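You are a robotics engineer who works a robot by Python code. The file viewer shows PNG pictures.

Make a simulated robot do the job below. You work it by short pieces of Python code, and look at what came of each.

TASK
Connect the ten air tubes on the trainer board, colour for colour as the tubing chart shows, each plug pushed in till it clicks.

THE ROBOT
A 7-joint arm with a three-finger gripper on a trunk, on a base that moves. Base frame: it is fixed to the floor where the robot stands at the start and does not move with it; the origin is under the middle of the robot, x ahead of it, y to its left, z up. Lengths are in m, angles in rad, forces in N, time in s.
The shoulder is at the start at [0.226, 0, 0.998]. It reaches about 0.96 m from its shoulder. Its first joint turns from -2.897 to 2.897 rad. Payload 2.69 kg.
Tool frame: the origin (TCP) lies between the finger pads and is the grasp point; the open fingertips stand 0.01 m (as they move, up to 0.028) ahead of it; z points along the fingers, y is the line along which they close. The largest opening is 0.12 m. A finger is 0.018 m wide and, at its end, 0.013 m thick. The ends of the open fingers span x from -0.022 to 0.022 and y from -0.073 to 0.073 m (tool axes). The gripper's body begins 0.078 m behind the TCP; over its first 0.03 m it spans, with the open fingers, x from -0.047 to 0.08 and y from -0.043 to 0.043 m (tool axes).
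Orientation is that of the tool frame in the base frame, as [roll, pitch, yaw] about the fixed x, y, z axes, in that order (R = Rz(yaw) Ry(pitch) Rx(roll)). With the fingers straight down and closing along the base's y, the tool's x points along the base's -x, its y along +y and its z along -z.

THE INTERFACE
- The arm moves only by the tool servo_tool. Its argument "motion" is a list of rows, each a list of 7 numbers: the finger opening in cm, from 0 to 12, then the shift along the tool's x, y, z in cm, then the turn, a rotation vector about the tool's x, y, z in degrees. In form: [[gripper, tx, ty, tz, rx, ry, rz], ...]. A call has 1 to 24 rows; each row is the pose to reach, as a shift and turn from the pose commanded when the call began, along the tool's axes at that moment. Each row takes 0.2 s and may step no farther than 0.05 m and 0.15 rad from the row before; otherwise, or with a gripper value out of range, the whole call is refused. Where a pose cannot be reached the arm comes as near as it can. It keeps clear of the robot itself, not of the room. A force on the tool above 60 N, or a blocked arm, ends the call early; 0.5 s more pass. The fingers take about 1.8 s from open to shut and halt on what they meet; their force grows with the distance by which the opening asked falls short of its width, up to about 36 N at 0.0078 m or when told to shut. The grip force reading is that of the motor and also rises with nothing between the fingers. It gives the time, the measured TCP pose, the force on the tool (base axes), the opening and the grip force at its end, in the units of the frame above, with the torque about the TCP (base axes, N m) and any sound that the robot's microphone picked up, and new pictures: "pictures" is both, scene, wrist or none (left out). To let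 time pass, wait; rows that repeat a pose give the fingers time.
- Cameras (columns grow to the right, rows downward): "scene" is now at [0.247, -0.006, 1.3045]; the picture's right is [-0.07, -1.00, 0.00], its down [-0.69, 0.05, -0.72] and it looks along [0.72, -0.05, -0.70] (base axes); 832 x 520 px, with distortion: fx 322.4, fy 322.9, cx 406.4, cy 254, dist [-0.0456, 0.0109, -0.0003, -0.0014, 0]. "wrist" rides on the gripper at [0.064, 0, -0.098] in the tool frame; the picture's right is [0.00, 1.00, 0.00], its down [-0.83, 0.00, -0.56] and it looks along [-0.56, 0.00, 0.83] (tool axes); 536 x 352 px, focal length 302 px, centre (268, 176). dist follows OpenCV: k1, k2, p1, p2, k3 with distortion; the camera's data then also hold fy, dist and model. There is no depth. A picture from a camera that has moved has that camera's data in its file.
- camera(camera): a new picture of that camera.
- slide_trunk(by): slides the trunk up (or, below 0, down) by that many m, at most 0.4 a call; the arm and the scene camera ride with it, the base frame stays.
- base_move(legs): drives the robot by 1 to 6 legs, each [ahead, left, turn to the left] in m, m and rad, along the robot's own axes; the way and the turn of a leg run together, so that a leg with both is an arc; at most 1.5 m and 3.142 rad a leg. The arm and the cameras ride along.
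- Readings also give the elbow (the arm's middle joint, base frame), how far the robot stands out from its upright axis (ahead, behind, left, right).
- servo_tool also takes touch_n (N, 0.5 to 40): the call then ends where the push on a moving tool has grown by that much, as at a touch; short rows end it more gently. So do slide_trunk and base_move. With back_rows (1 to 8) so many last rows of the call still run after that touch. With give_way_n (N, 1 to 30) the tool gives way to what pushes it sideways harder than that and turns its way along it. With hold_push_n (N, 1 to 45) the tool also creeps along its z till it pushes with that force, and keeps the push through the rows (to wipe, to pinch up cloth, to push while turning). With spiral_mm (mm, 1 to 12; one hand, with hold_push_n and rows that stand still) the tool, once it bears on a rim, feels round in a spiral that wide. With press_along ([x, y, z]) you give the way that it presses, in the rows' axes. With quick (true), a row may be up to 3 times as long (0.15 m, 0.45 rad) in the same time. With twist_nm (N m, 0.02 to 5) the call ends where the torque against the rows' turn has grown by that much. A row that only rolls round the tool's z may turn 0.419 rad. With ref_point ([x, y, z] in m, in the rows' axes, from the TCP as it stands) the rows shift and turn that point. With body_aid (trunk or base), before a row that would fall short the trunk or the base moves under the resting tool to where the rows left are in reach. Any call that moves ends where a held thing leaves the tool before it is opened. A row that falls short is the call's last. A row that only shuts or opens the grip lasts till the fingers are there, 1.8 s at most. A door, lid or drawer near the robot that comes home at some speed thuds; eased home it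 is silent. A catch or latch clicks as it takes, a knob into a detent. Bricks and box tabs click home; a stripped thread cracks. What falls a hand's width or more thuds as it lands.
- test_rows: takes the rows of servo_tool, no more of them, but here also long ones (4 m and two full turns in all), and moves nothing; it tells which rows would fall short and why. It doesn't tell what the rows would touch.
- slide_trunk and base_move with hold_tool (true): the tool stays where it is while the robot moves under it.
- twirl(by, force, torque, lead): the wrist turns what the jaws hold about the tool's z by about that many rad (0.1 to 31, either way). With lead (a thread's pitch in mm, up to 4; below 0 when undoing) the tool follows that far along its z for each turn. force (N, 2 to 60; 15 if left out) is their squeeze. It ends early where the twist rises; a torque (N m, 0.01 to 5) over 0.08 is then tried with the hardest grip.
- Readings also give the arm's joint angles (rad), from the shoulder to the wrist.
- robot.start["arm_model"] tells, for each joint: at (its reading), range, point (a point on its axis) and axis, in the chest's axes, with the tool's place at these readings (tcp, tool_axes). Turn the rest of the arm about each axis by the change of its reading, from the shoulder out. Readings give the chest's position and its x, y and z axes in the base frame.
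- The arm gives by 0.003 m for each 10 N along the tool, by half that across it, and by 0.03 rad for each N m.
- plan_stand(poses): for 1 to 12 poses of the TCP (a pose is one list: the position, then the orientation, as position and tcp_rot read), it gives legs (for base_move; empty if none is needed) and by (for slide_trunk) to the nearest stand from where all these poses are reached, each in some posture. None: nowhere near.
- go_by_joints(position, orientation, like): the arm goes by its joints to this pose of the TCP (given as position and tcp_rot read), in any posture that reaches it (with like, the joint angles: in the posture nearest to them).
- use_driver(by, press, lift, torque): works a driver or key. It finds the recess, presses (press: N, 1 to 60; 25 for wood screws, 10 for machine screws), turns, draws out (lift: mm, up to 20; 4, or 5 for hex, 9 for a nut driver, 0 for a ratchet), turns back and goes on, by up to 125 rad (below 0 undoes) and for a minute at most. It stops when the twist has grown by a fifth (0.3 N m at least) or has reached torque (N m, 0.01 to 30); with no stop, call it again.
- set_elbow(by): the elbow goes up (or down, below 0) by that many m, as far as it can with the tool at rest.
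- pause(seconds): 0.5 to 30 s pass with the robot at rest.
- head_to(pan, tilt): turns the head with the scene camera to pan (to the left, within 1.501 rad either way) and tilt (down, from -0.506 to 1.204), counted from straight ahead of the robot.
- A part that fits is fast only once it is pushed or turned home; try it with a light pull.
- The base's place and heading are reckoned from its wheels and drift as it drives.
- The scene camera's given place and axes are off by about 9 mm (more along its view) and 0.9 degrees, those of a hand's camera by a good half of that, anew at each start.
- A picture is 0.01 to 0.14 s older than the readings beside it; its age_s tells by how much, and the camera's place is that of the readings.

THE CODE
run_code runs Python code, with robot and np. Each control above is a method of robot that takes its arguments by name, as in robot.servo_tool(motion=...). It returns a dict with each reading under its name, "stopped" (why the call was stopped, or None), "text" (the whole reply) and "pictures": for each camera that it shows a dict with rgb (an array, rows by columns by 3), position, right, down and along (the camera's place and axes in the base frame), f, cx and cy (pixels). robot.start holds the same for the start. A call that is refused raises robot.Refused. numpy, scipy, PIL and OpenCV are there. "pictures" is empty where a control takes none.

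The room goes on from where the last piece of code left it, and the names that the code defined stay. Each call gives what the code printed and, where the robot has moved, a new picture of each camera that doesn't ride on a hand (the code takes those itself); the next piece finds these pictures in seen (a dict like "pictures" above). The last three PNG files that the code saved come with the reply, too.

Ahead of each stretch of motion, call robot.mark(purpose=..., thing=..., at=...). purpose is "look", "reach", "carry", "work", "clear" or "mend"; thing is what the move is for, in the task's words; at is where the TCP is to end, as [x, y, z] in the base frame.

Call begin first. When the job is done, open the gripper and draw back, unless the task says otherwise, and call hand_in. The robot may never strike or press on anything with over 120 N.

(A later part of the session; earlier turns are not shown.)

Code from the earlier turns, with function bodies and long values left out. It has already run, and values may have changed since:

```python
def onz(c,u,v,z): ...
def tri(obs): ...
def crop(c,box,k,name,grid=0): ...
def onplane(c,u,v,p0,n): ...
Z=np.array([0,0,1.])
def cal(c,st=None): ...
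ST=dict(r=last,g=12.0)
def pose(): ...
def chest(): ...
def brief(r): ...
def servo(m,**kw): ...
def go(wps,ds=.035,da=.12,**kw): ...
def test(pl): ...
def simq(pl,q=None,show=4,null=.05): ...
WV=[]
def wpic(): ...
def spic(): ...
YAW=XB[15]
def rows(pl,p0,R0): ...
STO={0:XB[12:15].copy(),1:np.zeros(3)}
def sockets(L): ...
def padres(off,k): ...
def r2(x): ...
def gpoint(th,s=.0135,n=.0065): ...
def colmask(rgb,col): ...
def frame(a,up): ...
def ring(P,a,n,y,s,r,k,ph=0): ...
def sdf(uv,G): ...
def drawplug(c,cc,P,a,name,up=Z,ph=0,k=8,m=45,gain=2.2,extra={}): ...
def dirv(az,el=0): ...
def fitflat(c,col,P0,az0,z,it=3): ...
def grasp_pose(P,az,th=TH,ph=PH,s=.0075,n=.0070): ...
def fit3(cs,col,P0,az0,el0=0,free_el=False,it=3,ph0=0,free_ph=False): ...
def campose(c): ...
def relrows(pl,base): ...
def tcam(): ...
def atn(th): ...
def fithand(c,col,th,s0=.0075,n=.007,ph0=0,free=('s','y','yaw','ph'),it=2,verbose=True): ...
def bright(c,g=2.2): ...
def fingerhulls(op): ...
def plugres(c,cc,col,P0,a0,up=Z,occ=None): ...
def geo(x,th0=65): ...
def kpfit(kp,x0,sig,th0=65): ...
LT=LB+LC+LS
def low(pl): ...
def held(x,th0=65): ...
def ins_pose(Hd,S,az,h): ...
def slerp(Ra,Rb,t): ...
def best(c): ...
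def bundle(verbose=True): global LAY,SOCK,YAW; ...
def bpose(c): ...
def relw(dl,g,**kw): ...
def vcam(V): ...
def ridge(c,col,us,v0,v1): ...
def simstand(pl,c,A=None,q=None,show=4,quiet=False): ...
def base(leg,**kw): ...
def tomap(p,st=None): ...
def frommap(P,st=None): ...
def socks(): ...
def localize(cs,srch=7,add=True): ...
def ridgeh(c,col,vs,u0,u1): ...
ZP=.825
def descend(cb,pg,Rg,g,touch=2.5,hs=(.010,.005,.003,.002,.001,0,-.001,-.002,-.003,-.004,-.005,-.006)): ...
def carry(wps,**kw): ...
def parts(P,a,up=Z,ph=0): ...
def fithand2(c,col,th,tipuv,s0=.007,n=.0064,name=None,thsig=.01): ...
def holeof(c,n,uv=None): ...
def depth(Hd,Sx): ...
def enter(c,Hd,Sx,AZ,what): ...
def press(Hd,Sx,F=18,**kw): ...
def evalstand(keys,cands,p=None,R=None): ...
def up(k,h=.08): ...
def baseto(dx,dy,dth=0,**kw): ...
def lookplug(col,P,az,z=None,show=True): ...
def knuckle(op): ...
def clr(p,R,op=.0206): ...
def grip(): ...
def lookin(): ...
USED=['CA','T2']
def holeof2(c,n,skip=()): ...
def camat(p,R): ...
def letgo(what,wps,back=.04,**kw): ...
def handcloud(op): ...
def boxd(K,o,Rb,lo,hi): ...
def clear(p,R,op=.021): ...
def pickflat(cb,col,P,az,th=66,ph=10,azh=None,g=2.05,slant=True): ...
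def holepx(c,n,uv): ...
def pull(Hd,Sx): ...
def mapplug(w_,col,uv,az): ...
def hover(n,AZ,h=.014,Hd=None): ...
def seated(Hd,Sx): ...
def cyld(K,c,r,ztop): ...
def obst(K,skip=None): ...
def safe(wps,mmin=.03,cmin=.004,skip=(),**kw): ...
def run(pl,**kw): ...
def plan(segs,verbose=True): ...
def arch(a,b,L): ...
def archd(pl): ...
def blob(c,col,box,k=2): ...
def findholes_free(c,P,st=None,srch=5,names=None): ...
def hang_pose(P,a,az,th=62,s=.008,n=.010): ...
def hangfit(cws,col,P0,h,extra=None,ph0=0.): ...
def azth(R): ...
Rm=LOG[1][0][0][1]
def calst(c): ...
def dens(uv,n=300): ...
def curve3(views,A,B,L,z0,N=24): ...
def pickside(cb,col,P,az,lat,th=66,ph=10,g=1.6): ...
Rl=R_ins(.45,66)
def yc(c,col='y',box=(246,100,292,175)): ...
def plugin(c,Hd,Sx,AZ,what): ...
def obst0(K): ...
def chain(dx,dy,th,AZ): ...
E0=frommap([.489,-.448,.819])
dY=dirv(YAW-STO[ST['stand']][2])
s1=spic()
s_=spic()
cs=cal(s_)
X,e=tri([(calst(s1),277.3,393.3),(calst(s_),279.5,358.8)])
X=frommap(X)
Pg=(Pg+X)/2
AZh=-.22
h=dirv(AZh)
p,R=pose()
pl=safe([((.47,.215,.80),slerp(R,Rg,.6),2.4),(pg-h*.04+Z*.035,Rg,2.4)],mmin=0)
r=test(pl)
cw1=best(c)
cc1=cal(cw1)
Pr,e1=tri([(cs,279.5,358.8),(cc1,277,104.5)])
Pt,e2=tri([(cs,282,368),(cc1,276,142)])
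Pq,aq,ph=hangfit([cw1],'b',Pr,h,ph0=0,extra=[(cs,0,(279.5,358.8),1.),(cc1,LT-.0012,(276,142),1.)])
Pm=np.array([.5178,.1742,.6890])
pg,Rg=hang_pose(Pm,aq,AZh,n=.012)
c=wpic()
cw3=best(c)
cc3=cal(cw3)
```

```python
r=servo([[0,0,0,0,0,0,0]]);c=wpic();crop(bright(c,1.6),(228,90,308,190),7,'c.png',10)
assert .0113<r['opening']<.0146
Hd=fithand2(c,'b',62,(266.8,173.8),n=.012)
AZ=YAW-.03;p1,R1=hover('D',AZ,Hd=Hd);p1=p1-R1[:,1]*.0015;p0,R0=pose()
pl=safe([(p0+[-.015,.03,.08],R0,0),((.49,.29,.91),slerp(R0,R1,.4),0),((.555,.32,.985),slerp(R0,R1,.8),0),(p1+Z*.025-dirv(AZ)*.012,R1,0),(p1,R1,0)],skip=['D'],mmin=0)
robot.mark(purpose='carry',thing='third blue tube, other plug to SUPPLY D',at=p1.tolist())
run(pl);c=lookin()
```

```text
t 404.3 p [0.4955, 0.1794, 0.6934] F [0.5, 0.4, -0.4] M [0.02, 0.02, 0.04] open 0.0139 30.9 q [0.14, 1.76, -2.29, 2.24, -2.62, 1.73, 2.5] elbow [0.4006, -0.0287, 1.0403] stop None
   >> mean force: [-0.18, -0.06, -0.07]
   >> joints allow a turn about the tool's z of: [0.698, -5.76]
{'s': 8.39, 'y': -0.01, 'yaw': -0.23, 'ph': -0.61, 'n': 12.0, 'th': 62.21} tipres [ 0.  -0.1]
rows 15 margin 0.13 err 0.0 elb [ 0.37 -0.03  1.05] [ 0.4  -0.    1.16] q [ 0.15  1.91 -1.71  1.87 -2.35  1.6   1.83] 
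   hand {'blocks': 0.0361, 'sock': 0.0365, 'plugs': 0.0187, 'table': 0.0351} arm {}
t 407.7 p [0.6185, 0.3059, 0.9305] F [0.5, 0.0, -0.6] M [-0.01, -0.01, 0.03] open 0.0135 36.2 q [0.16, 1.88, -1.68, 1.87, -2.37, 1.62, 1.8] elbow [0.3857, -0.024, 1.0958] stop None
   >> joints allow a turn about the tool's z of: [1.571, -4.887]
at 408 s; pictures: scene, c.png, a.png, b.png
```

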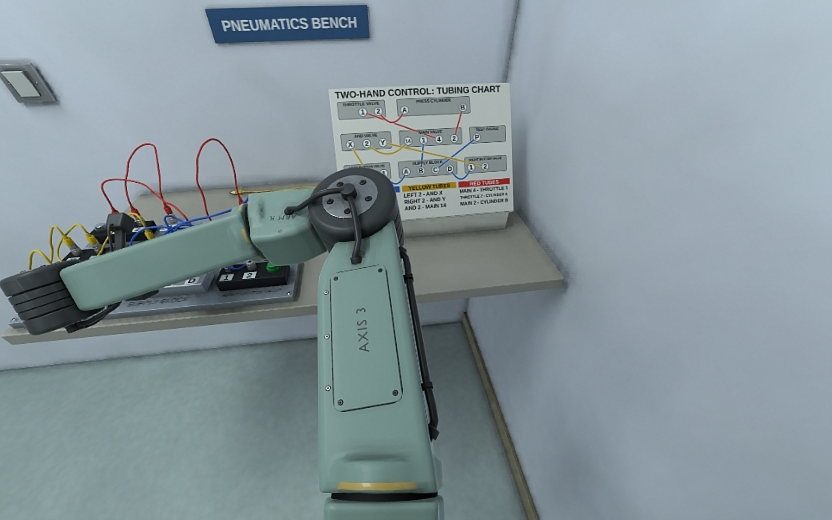

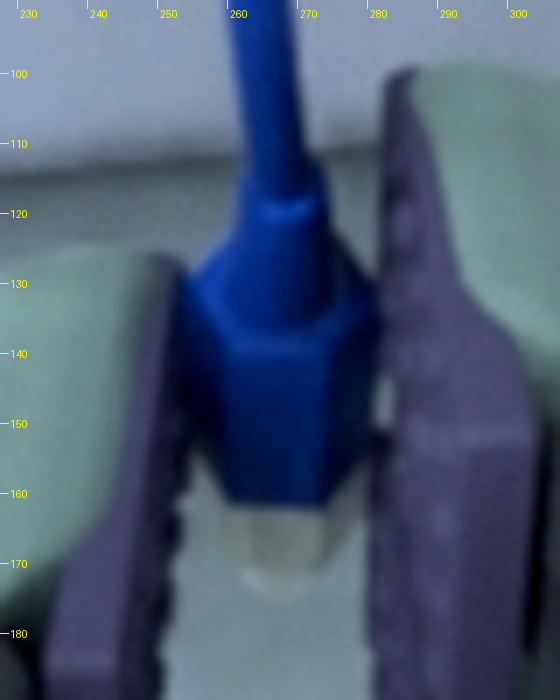

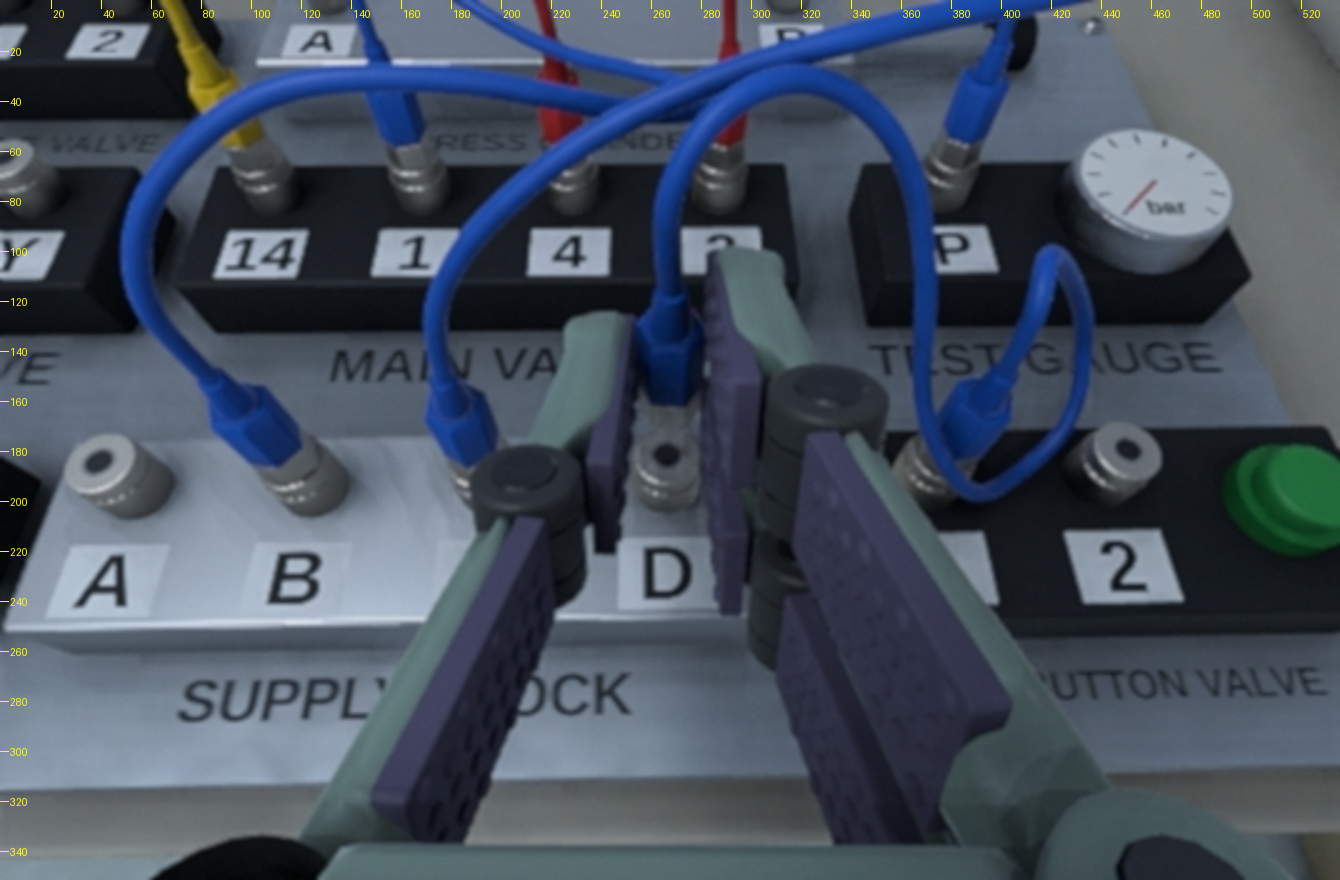

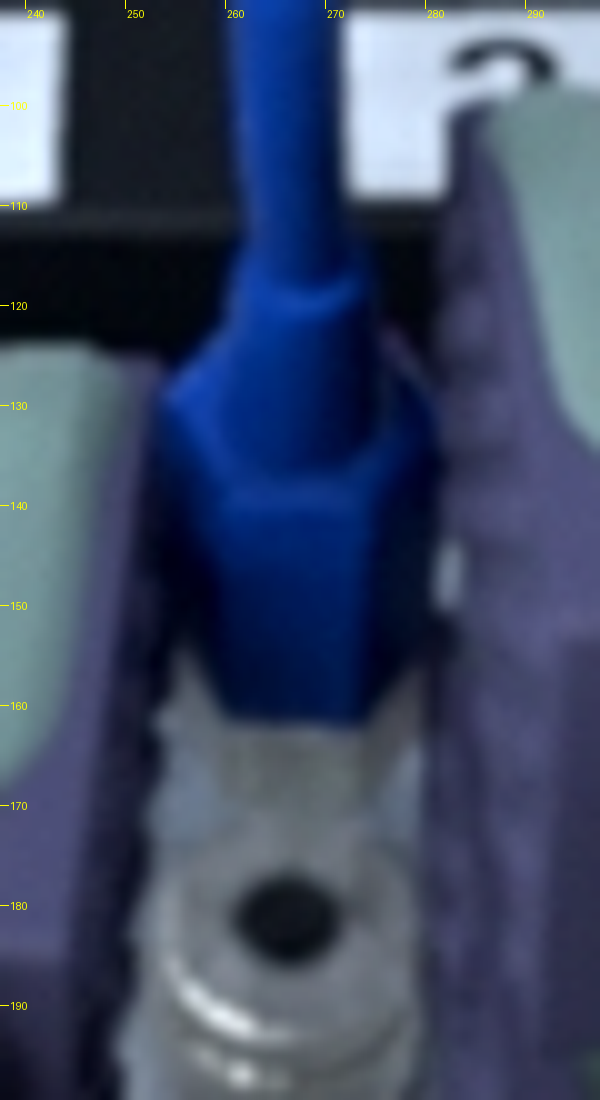

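```python
Hd=fithand2(c,'b',62,(266.7,174.3),n=.0118);Sx=holeof(c,'D')
ok=plugin(c,Hd,Sx,AZ,'blue plug into SUPPLY D')
print(ok and seated(Hd,Sx))
```

```text
{'s': 7.6, 'y': -0.18, 'yaw': -0.07, 'ph': -7.68, 'n': 11.8, 'th': 63.65} tipres [ 0.  -0.2]
hole [266.2 181.8] map [265.9 184. ] d [ 0.0014 -0.0004  0.    ]
t 410.4 p [0.6177, 0.3053, 0.9101] F [0.9, 0.6, -0.1] M [0.0, -0.03, -0.02] open 0.0135 36.5 q [0.15, 1.85, -1.72, 1.89, -2.43, 1.61, 1.85] elbow [0.3887, -0.0227, 1.0859] stop stopped in row 11: the force on the tool changed by as much as was asked; the commanded pose now lies on the row's line, as far along as the tool got
   >> joints allow a turn about the tool's z of: [1.571, -5.061]
   >> stopped in row 11: the force on the tool changed by as much as was asked; the commanded pose now lies on the row's line, as far along as the tool got
tip [-0.0003 -0.0006 -0.005 ]
t 411.8 p [0.6175, 0.3072, 0.9036] F [-0.8, -1.7, 15.4] M [-0.04, -0.26, 0.0] open 0.0135 36.1 q [0.14, 1.84, -1.74, 1.89, -2.46, 1.62, 1.86] elbow [0.3929, -0.0195, 1.084] stop None
   >> mean force: [-0.94, -0.67, 10.19]
   >> joints allow a turn about the tool's z of: [1.571, -5.061]
   >> heard: snap
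tip [-0.      0.0013 -0.0112]
t 412.8 p [0.6188, 0.3055, 0.9056] F [-1.6, 2.3, -9.9] M [0.1, 0.28, 0.07] open 0.0135 35.3 q [0.15, 1.85, -1.72, 1.89, -2.42, 1.61, 1.84] elbow [0.392, -0.022, 1.0861] stop None
   >> mean force: [-1.12, 0.93, -7.92]
   >> joints allow a turn about the tool's z of: [1.571, -5.061]
tip [ 0.0001 -0.0004 -0.0099]
seat -0.0099 pull -7.92
True
at 413 s; pictures: scene, c.png
```

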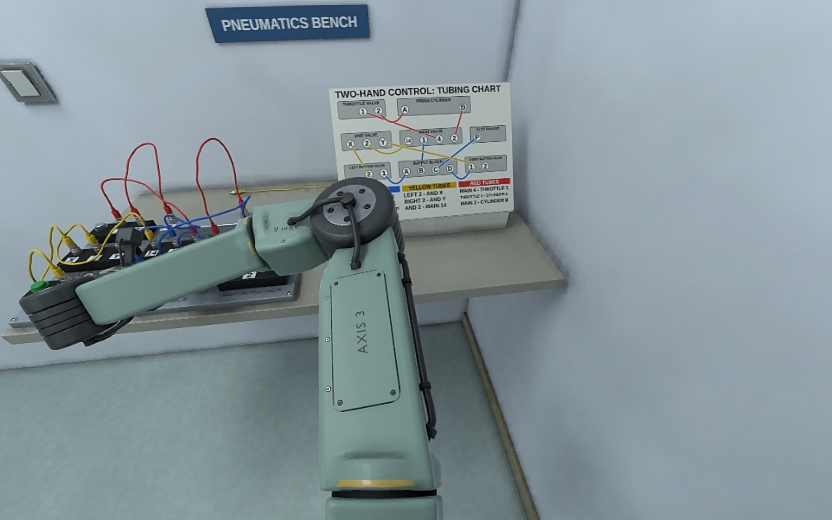

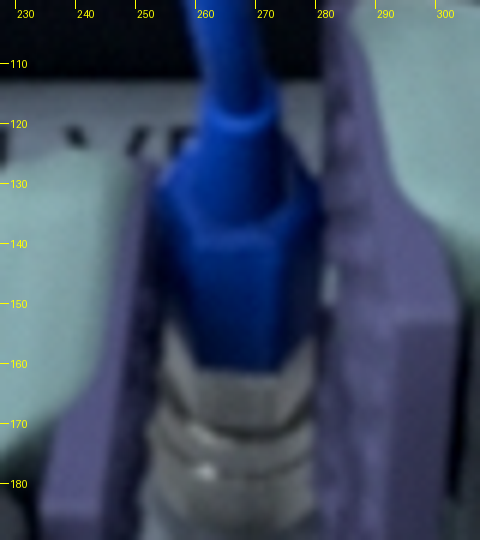

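```python
USED.append('D')
cB1=[w for w in WV if abs(w['r']['clock']-291.7)<.1][0];cb1=best(cB1);cm1=calst(cB1)
Pq,azq,e=fitflat(cb1,'y',onz(cal(cb1),190,147,ZP),1.42,ZP,it=5);Pq=tomap(Pq,STO[8]);azq+=STO[8][2];print(Pq,azq,e)
W0=np.array([1.096,.247,0]);print('to wall model',(W0-Pq)@dirv(YAW))
for uv in [(0,47),(60,107),(120,166),(172,217),(232,274)]: X=onz(cm1,*uv,.819);print(X.round(4),((W0-X)@dirv(YAW)).round(4))
PY2m=Pq;azY2m=azq
for th,ph,azh in [(73,0,1.42),(73,0,1.33),(73,-2,1.35),(70,0,1.3)]:
    pg,Rg=grasp_pose(frommap(Pq),azh,th,ph,s=.008,n=.006);K=np.array([tomap(k) for k in pg+handcloud(.02)@Rg.T]);d=(W0-K)@dirv(YAW);H=handcloud(.02)
    print(th,ph,azh,'body',d[H[:,2]>-.14].min().round(4),'wrist',d[H[:,2]<-.14].min().round(4))
```

```text
[1.0477 0.2962 0.825 ] 1.4881488536346876 0.07260357509757596
to wall model 0.05266676804485198
[1.0905 0.2192 0.819 ] 0.0029
[1.0941 0.2527 0.819 ] 0.0024
[1.0994 0.3065 0.819 ] 0.0022
[1.1075 0.3902 0.819 ] 0.002
[1.1263 0.6105 0.819 ] 0.0038
73 0 1.42 body 0.0084 wrist -0.0062
73 0 1.33 body 0.0063 wrist 0.0001
73 -2 1.35 body 0.0108 wrist 0.0074
70 0 1.3 body 0.0068 wrist 0.0045
at 413 s; pictures: none, as the robot has not moved
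```

```python
p,R=pose();hh=R[:,2]*[1,1,0];hh/=np.linalg.norm(hh);ST['skip']=('D',)
pg,Rg=grasp_pose(frommap(PY2m),1.39,73,-2,s=.008,n=.0058)
for dx,dy in ((.30,.15),(.32,.15)):
    print(dx,dy);post=np.array([.92,.15,1.02]);pre=post-[dx,dy,0]
    plan([('arm',[(p-hh*.04+Z*.022,R),((.555,.24,.995),slerp(R,Rm,.4)),((.585,.10,1.02),slerp(R,Rm,.8)),(pre,Rm)]),('base',dx,dy),('arm',[((.985,.19,1.0),slerp(Rm,Rg,.4)),((1.02,.26,.97),slerp(Rm,Rg,.8)),(pg+Z*.06-[.008,0,0],Rg),(pg+Z*.022,Rg),(pg,Rg)]),('arm',[(pg+Z*.05-[.008,0,0],Rg),((1.01,.25,1.04),slerp(Rg,Rl,.22)),((.99,.19,1.17),slerp(Rg,Rl,.55)),((.92,.12,1.24),slerp(Rg,Rl,.88)),((.85,.09,1.27),Rl)])])
```

```text
0.3 0.15
  arm m 0.21 j 2 E 0.0 q [ 1.11  1.64 -1.13  1.94 -1.63  1.14  0.19] elb [ 0.21 -0.3   1.03] zmin 1.03 hand {'plugs': 0.017} arm {}
  base m 0.53 j 2 E 0 q [ 1.11  1.64 -1.13  1.94 -1.63  1.14  0.19] elb [ 0.51 -0.15  1.03] zmin 1.03 hand {} arm {}
  arm m 0.35 j 2 E 0.0 q [ 0.26  1.63 -1.4   0.82 -1.43  1.53  2.24] elb [0.69 0.09 1.02] zmin 1.02 hand {'wall': 0.005, 'table': -0.001} arm {}
  arm m 0.15 j 2 E 0.0 q [ 1.11  1.72 -0.6   1.74 -1.49  1.37  0.26] elb [ 0.5  -0.15  1.07] zmin 1.03 hand {'wall': 0.008, 'table': 0.019} arm {}
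0.32 0.15
  arm m 0.21 j 2 E 0.0 q [ 1.15  1.63 -1.11  2.   -1.62  1.15  0.21] elb [ 0.2  -0.3   1.03] zmin 1.03 hand {'blocks': 0.019, 'plugs': 0.017} arm {}
  base m 0.53 j 2 E 0 q [ 1.15  1.63 -1.11  2.   -1.62  1.15  0.21] elb [ 0.52 -0.15  1.03] zmin 1.03 hand {} arm {}
  arm m 0.35 j 2 E 0.0 q [ 0.34  1.64 -1.42  0.98 -1.41  1.51  2.32] elb [0.71 0.06 1.02] zmin 1.02 hand {'wall': 0.005, 'table': -0.001} arm {'chart': 0.047}
  arm m 0.16 j 2 E 0.0 q [ 1.14  1.71 -0.57  1.79 -1.47  1.38  0.29] elb [ 0.51 -0.15  1.07] zmin 1.03 hand {'wall': 0.008, 'table': 0.019} arm {'chart': 0.052}
at 413 s; pictures: none, as the robot has not moved
```

```python
pl=letgo('blue plug in SUPPLY D',[((.555,.24,.995),slerp(R,Rm,.4),2.2),((.585,.10,1.02),slerp(R,Rm,.8),2.05),((.62,0,1.02),Rm,2.05)],skip=['D'])
robot.mark(purpose='reach',thing='third yellow tube (RIGHT 2 - AND Y)',at=pg.tolist())
run(pl);sA=spic()
r=baseto(.30,.15)
s_=spic();sB=s_;localize([s_])
crop(bright(s_,1.3),(0,180,420,470),3.2,'a.png',20)
```

```text
rows 14 margin 0.22 err 0.0 elb [ 0.21 -0.3   1.03] [ 0.39 -0.02  1.13] q [ 1.11  1.62 -1.12  1.94 -1.64  1.15  0.19] 
   hand {'blocks': 0.0182, 'sock': 0.0229, 'plugs': 0.0146} arm {}
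t 413.5 p [0.6171, 0.3065, 0.9069] F [0.1, -0.6, -0.3] M [-0.01, -0.01, -0.02] open 0.0229 0.1 q [0.15, 1.85, -1.72, 1.89, -2.43, 1.61, 1.84] elbow [0.3901, -0.022, 1.0874] stop None
   >> joints allow a turn about the tool's z of: [1.571, -5.061]
t 416.7 p [0.6208, 0.0016, 1.0206] F [-0.1, 0.1, -0.2] M [0.01, -0.02, -0.01] open 0.021 0.0 q [1.11, 1.64, -1.13, 1.94, -1.63, 1.13, 0.19] elbow [0.2077, -0.2983, 1.0314] stop None
   >> joints allow a turn about the tool's z of: [2.793, -3.142]
t 419.1 p [0.9199, 0.1525, 1.02] F [0.4, -0.6, 0.1] M [-0.01, 0.04, -0.04] open 0.021 0.1 q [1.11, 1.64, -1.13, 1.94, -1.63, 1.13, 0.19] elbow [0.5089, -0.1466, 1.0355] stop None
[0.1154, 0.1922, -0.079] [0.243, 0.1827, 0.9905]
stand 12 [-0.0008  0.0086  0.0118] n [['L1', 'A', 'R2', 'Y']] rms 0.11 max 0.2
at 419 s; pictures: scene, a.png
```

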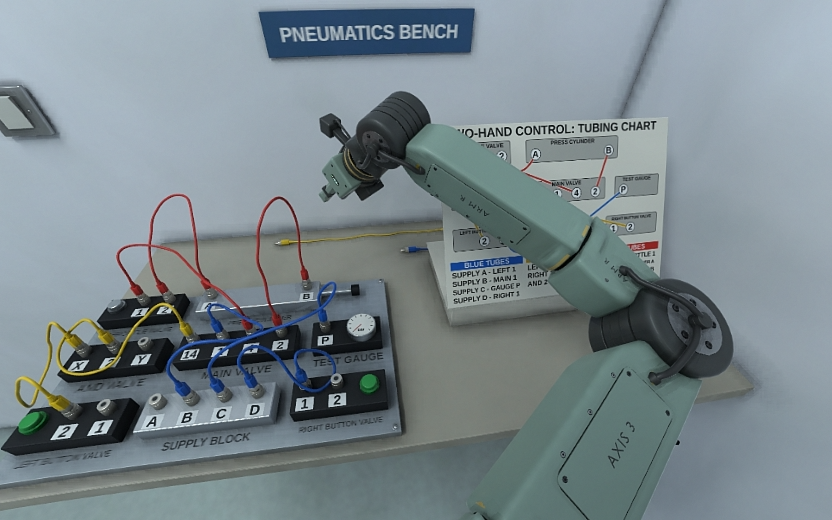

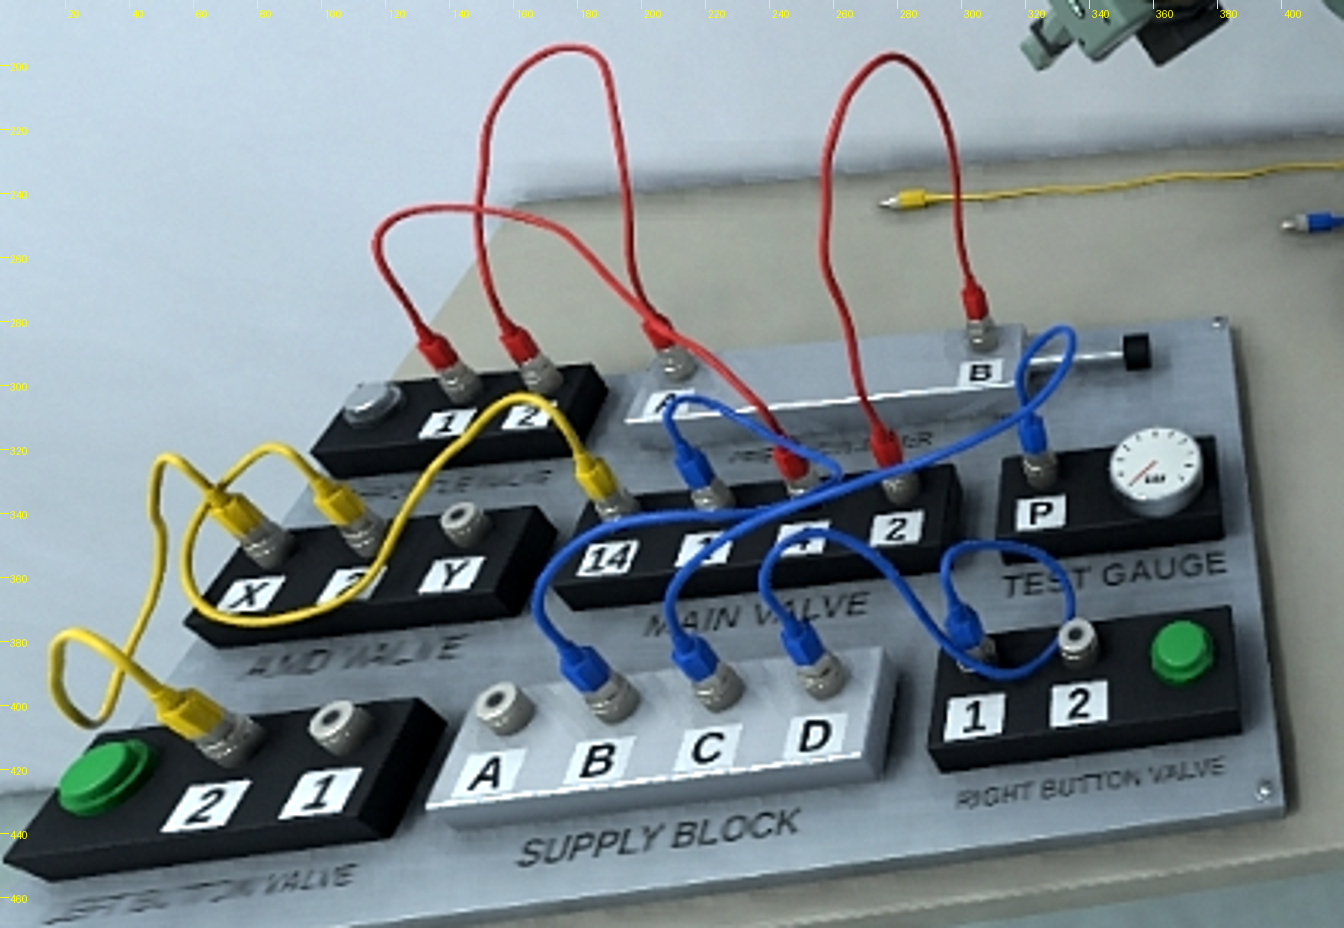

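```python
PY2=frommap(PY2m);azY2=azY2m-STO[12][2];dY=dirv(YAW-STO[12][2])
pg,Rg=grasp_pose(PY2,1.38,73,-2,s=.008,n=.0058)
pl=safe([((.98,.19,1.0),slerp(Rm,Rg,.4),2.05),((1.01,.255,.97),slerp(Rm,Rg,.8),2.05),(pg+Z*.06-dY*.018,Rg,2.05),(pg+Z*.022-dY*.010,Rg,2.05)],da=.135)
print(archd(pl));r=test(pl)
robot.mark(purpose='reach',thing='third yellow tube (RIGHT 2 - AND Y)',at=pg.tolist())
if 'every row is in reach' in r['text']:
    run(pl);cb,P,az=lookplug('y',PY2,azY2);s_=spic();crop(bright(s_,1.3),(230,90,400,270),6,'c.png',10)
```

```text
rows 22 margin 0.35 err 0.0 elb [ 0.51 -0.14  1.03] [0.69 0.08 1.09] q [ 0.28  1.67 -1.39  0.85 -1.41  1.55  2.28] 
   hand {'wall': 0.0151, 'table': 0.0214} arm {'chart': 0.073, 'wall': 0.079}
{'T2-CA': 0.146, 'T1-M4': 0.192, 'CB-M2': 0.055, 'A2-M14': 0.246}
every row is in reach
t 424.0 p [1.0381, 0.291, 0.875] F [0.6, 0.3, 0.1] M [0.04, -0.01, 0.03] open 0.021 0.0 q [0.28, 1.68, -1.43, 0.86, -1.37, 1.53, 2.28] elbow [0.6904, 0.0816, 1.0368] stop None
   >> joints allow a turn about the tool's z of: [0.698, -5.236]
plug [1.0472 0.2833 0.825 ] 1.485 e 0.087
at 424 s; pictures: scene, a.png, b.png, c.png
```

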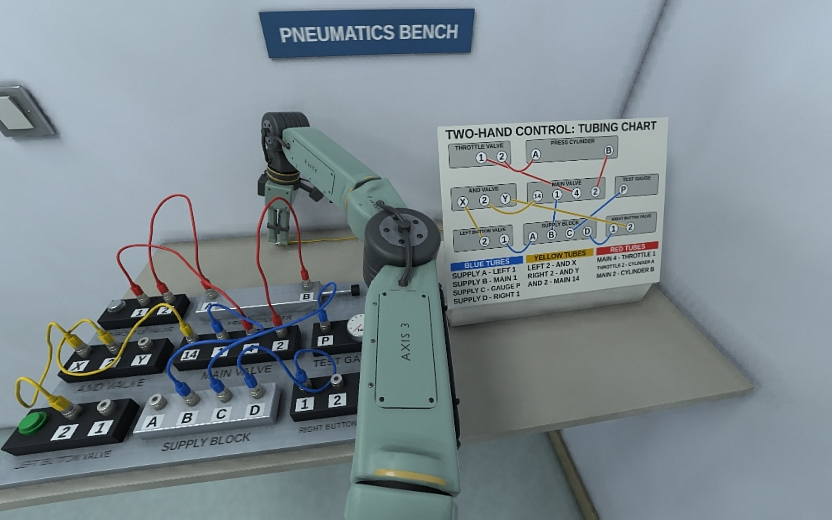

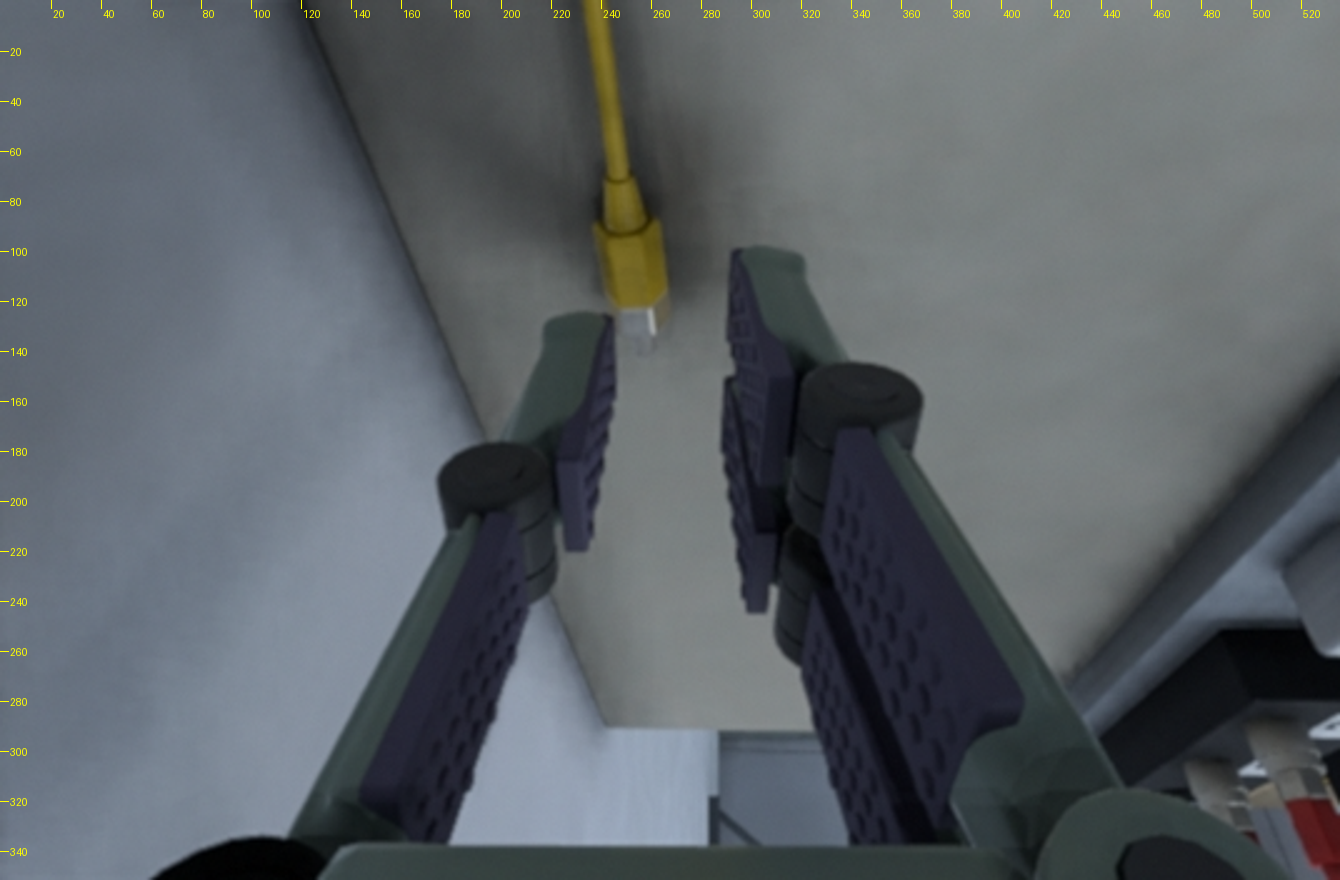

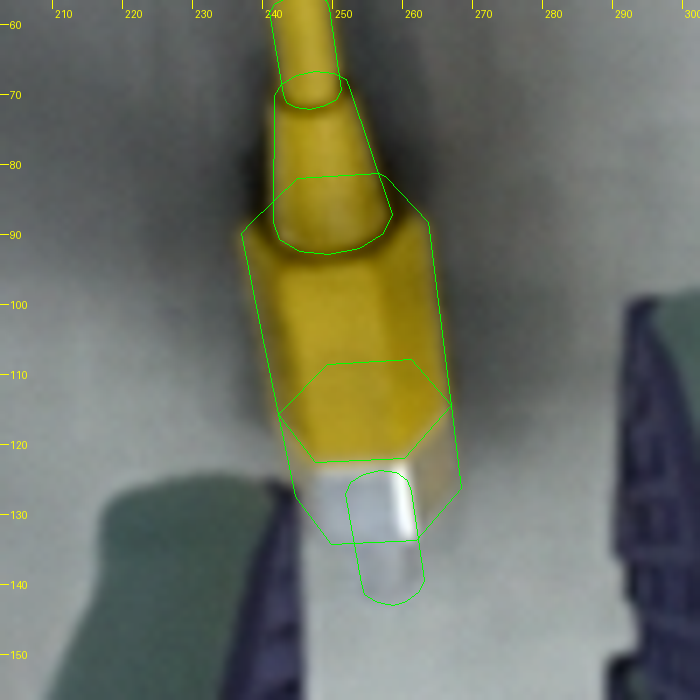

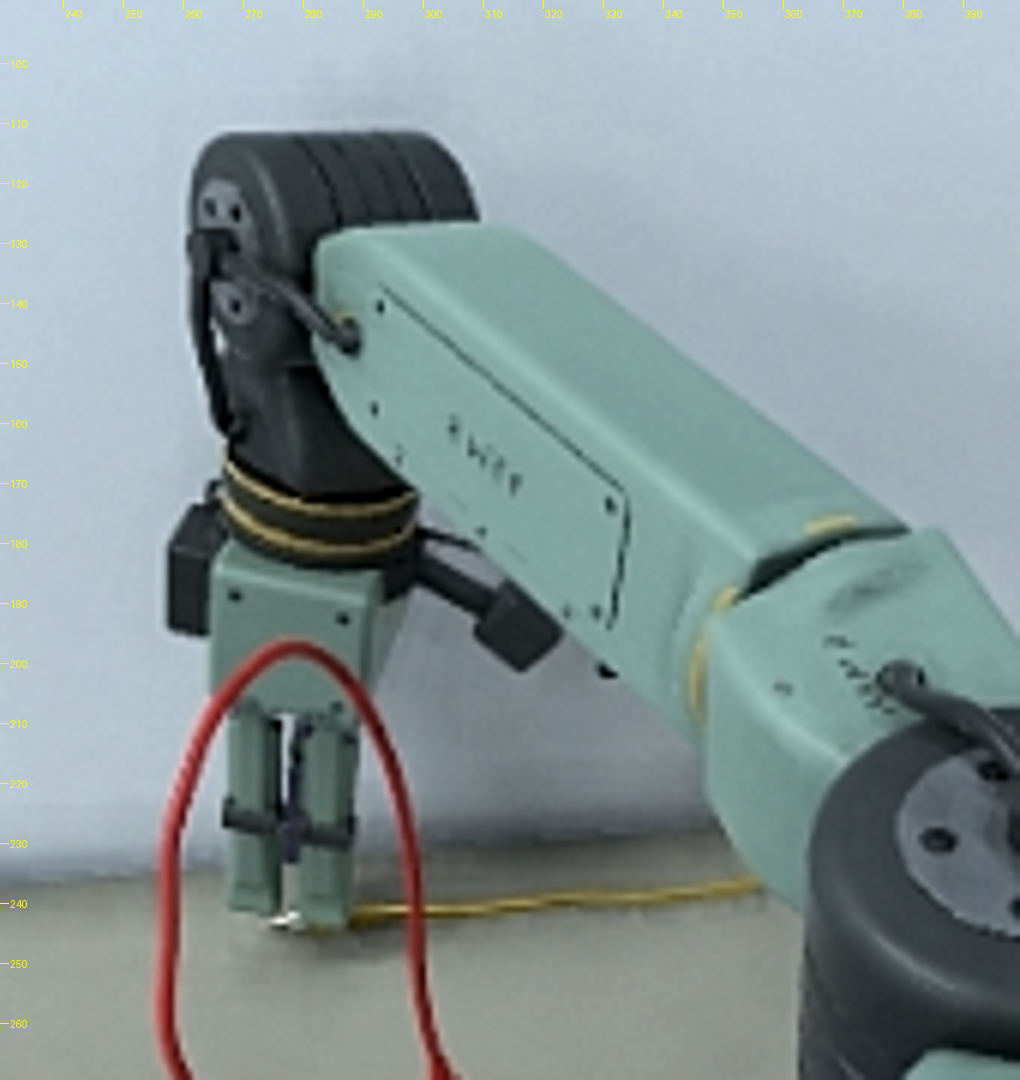

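```python
cc=cal(cb);gaps=[(onz(cc,*uv,.819)-P)@dY for uv in [(122,5),(152,78),(176,135),(192,172)]];print(np.round(gaps,4))
Pp=P-dY*.0015
pg,Rg=grasp_pose(Pp+.005*dirv(az),1.40,73,-2,s=.013,n=.0062);H=handcloud(.021);d=min(gaps)-(pg+H@Rg.T-P)@dY;print('body',d[H[:,2]>-.14].min())
assert d[H[:,2]>-.14].min()>.005
robot.mark(purpose='reach',thing='third yellow tube (RIGHT 2 - AND Y)',at=pg.tolist())
pl=[(pg+Z*h_,Rg,2.05) for h_ in(.016,.010,.006,.003,.0015,.0005,-.0005,-.0015,-.0025,-.0035,-.0045)]
r=servo(rows(pl,*campose(cb)),touch_n=2.5);dz=r['position'][2]-pg[2];print('touch dz',round(dz,4))
c=wpic();x,g_=fithand(c,'y',73,s0=.008,n=.006,ph0=0);crop(bright(c,1.6),(218,80,318,180),7,'b.png',10)
if r['stopped'] and abs(dz)<.002 and .0055<x['s']<.0105: c=grip()
```

```text
[0.0506 0.0509 0.051  0.0507]
body 0.011887573629562893
t 426.2 p [1.0441, 0.2871, 0.8523] F [-0.4, 0.2, 1.8] M [-0.03, 0.03, -0.02] open 0.021 0.1 q [0.27, 1.66, -1.44, 0.82, -1.38, 1.51, 2.23] elbow [0.6931, 0.0865, 1.0263] stop stopped in row 8: the force on the tool changed by as much as was asked; the commanded pose now lies on the row's line, as far along as the tool got
   >> joints allow a turn about the tool's z of: [0.698, -5.236]
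   >> stopped in row 8: the force on the tool changed by as much as was asked; the commanded pose now lies on the row's line, as far along as the tool got
touch dz 0.0003
{'s': 7.285, 'y': -2.264, 'yaw': 4.69, 'ph': 1.472, 'n': 6.0, 'th': 73.005, 'e': 0.104}
t 427.2 p [1.0437, 0.2872, 0.8588] F [-2.0, -0.7, 9.2] M [-0.01, -0.06, 0.02] open 0.0001 28.0 q [0.27, 1.66, -1.44, 0.82, -1.38, 1.52, 2.23] elbow [0.6928, 0.088, 1.0272] stop None
   >> mean force: [0.18, -0.23, 3.28]
   >> joints allow a turn about the tool's z of: [0.698, -5.236]
Traceback (most recent call last):
  File "code176", line 9, in <module>
    if r['stopped'] and abs(dz)<.002 and .0055<x['s']<.0105: c=grip()
                                                               ~~~~^^
  File "code55", line 4, in grip
    if not .0113<r['opening']<.0142: raise RuntimeError('grip width')
                                     ^^^^^^^^^^^^^^^^^^^^^^^^^^^^^^^^
RuntimeError: grip width
at 427 s; pictures: scene, b.png, c.png
```

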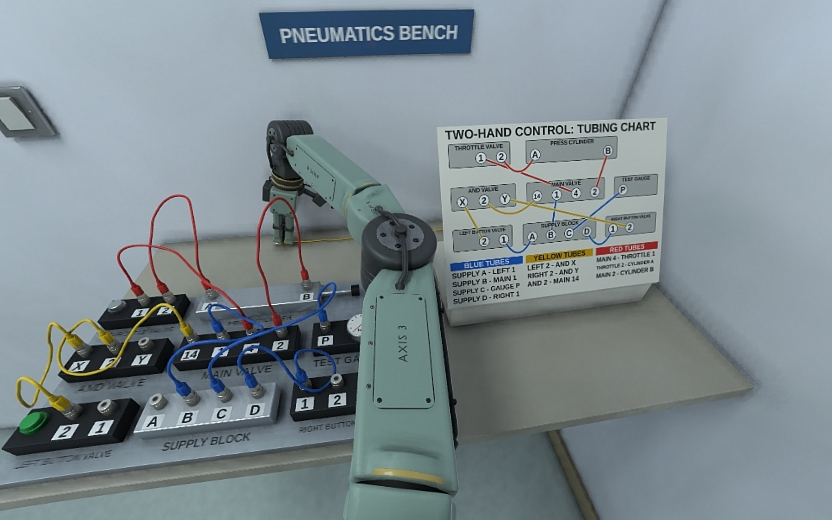

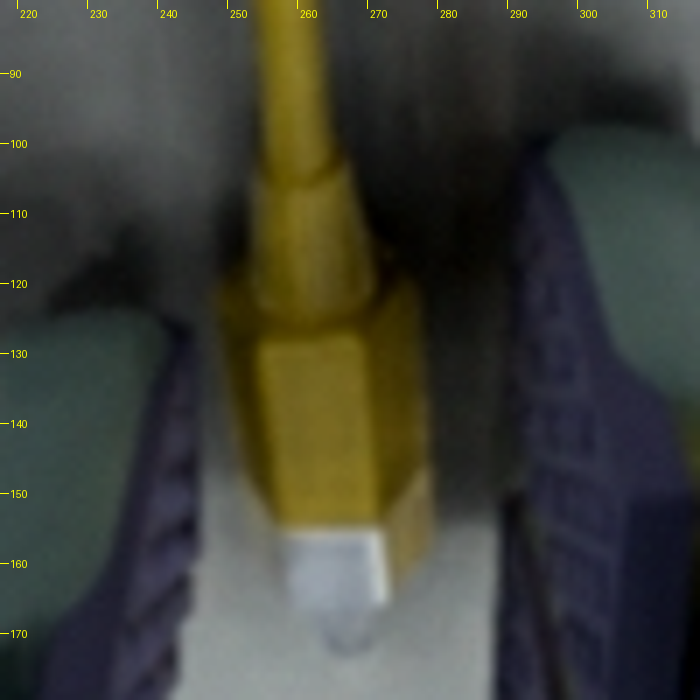

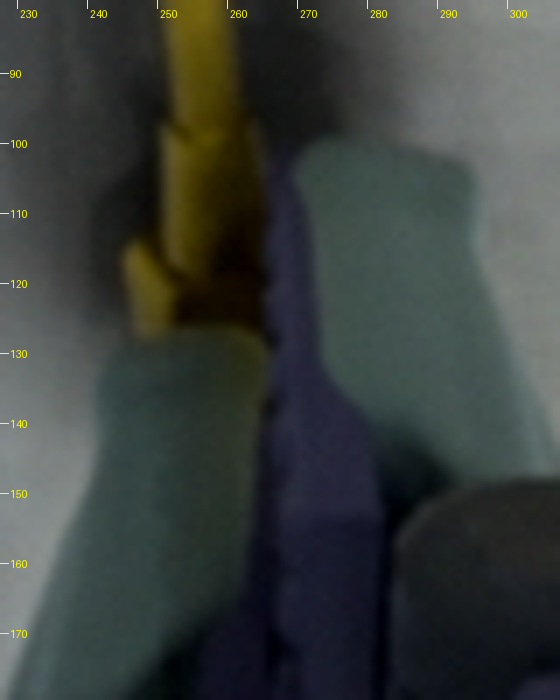

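```python
robot.mark(purpose='mend',thing='third yellow tube (RIGHT 2 - AND Y)',at=(pg+Z*.012).tolist())
r=relw([Z*.005,Z*.009,Z*.009],[0,0,2.1]);print(r['position'])
cb,P,az=lookplug('y',P,az)
```

```text
t 427.9 p [1.0438, 0.2875, 0.859] F [0.6, 0.2, 2.0] M [0.01, -0.04, -0.04] open 0.0001 29.0 q [0.27, 1.66, -1.44, 0.82, -1.38, 1.52, 2.23] elbow [0.6928, 0.088, 1.0272] stop stopped in row 2: the held thing left the tool; the commanded pose is now the measured one
   >> joints allow a turn about the tool's z of: [0.698, -5.236]
   >> stopped in row 2: the held thing left the tool; the commanded pose is now the measured one
[1.0438, 0.2875, 0.859]
plug [1.0482 0.2837 0.825 ] 1.48 e 0.195
at 428 s; pictures: scene, a.png, b.png
```

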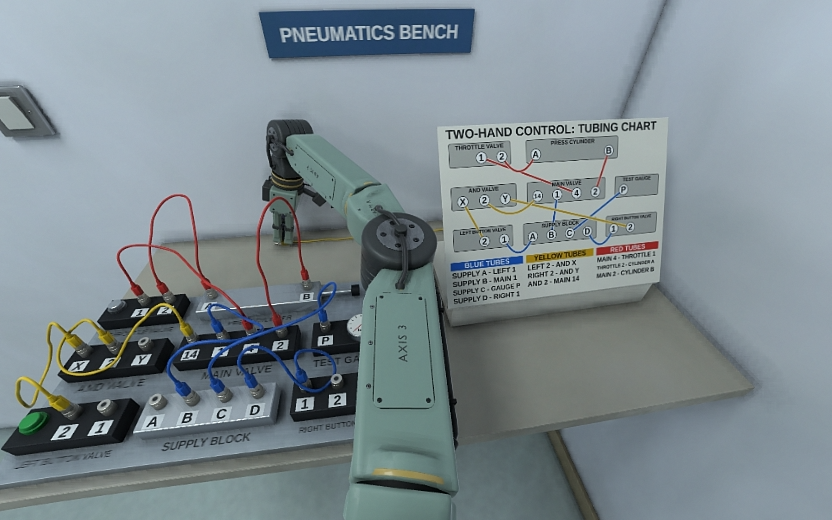

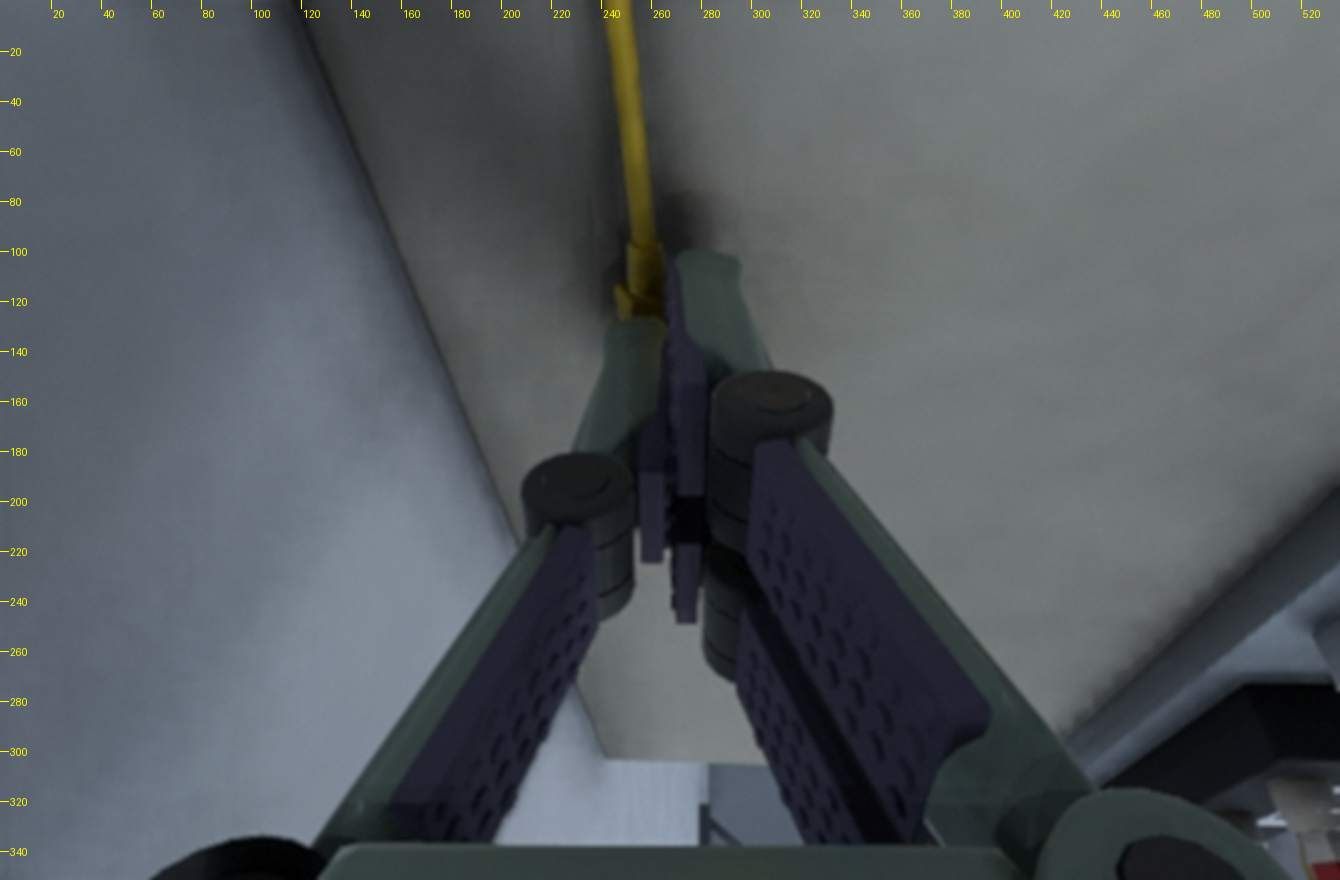

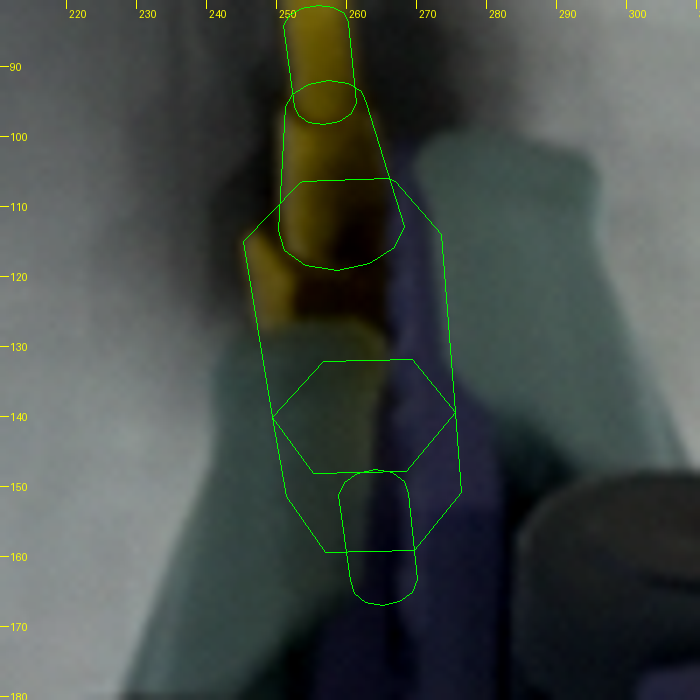

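```python
r=relw([Z*.003],2.1)
cb,P,az=lookplug('y',P,az)
```

```text
t 428.7 p [1.0436, 0.2875, 0.8609] F [-0.3, -0.4, -1.1] M [0.02, 0.0, 0.01] open 0.0207 0.0 q [0.27, 1.66, -1.44, 0.82, -1.38, 1.52, 2.23] elbow [0.6904, 0.0863, 1.0285] stop None
   >> joints allow a turn about the tool's z of: [0.698, -5.236]
plug [1.0485 0.2832 0.825 ] 1.498 e 0.099
at 429 s; pictures: scene, a.png, b.png
```

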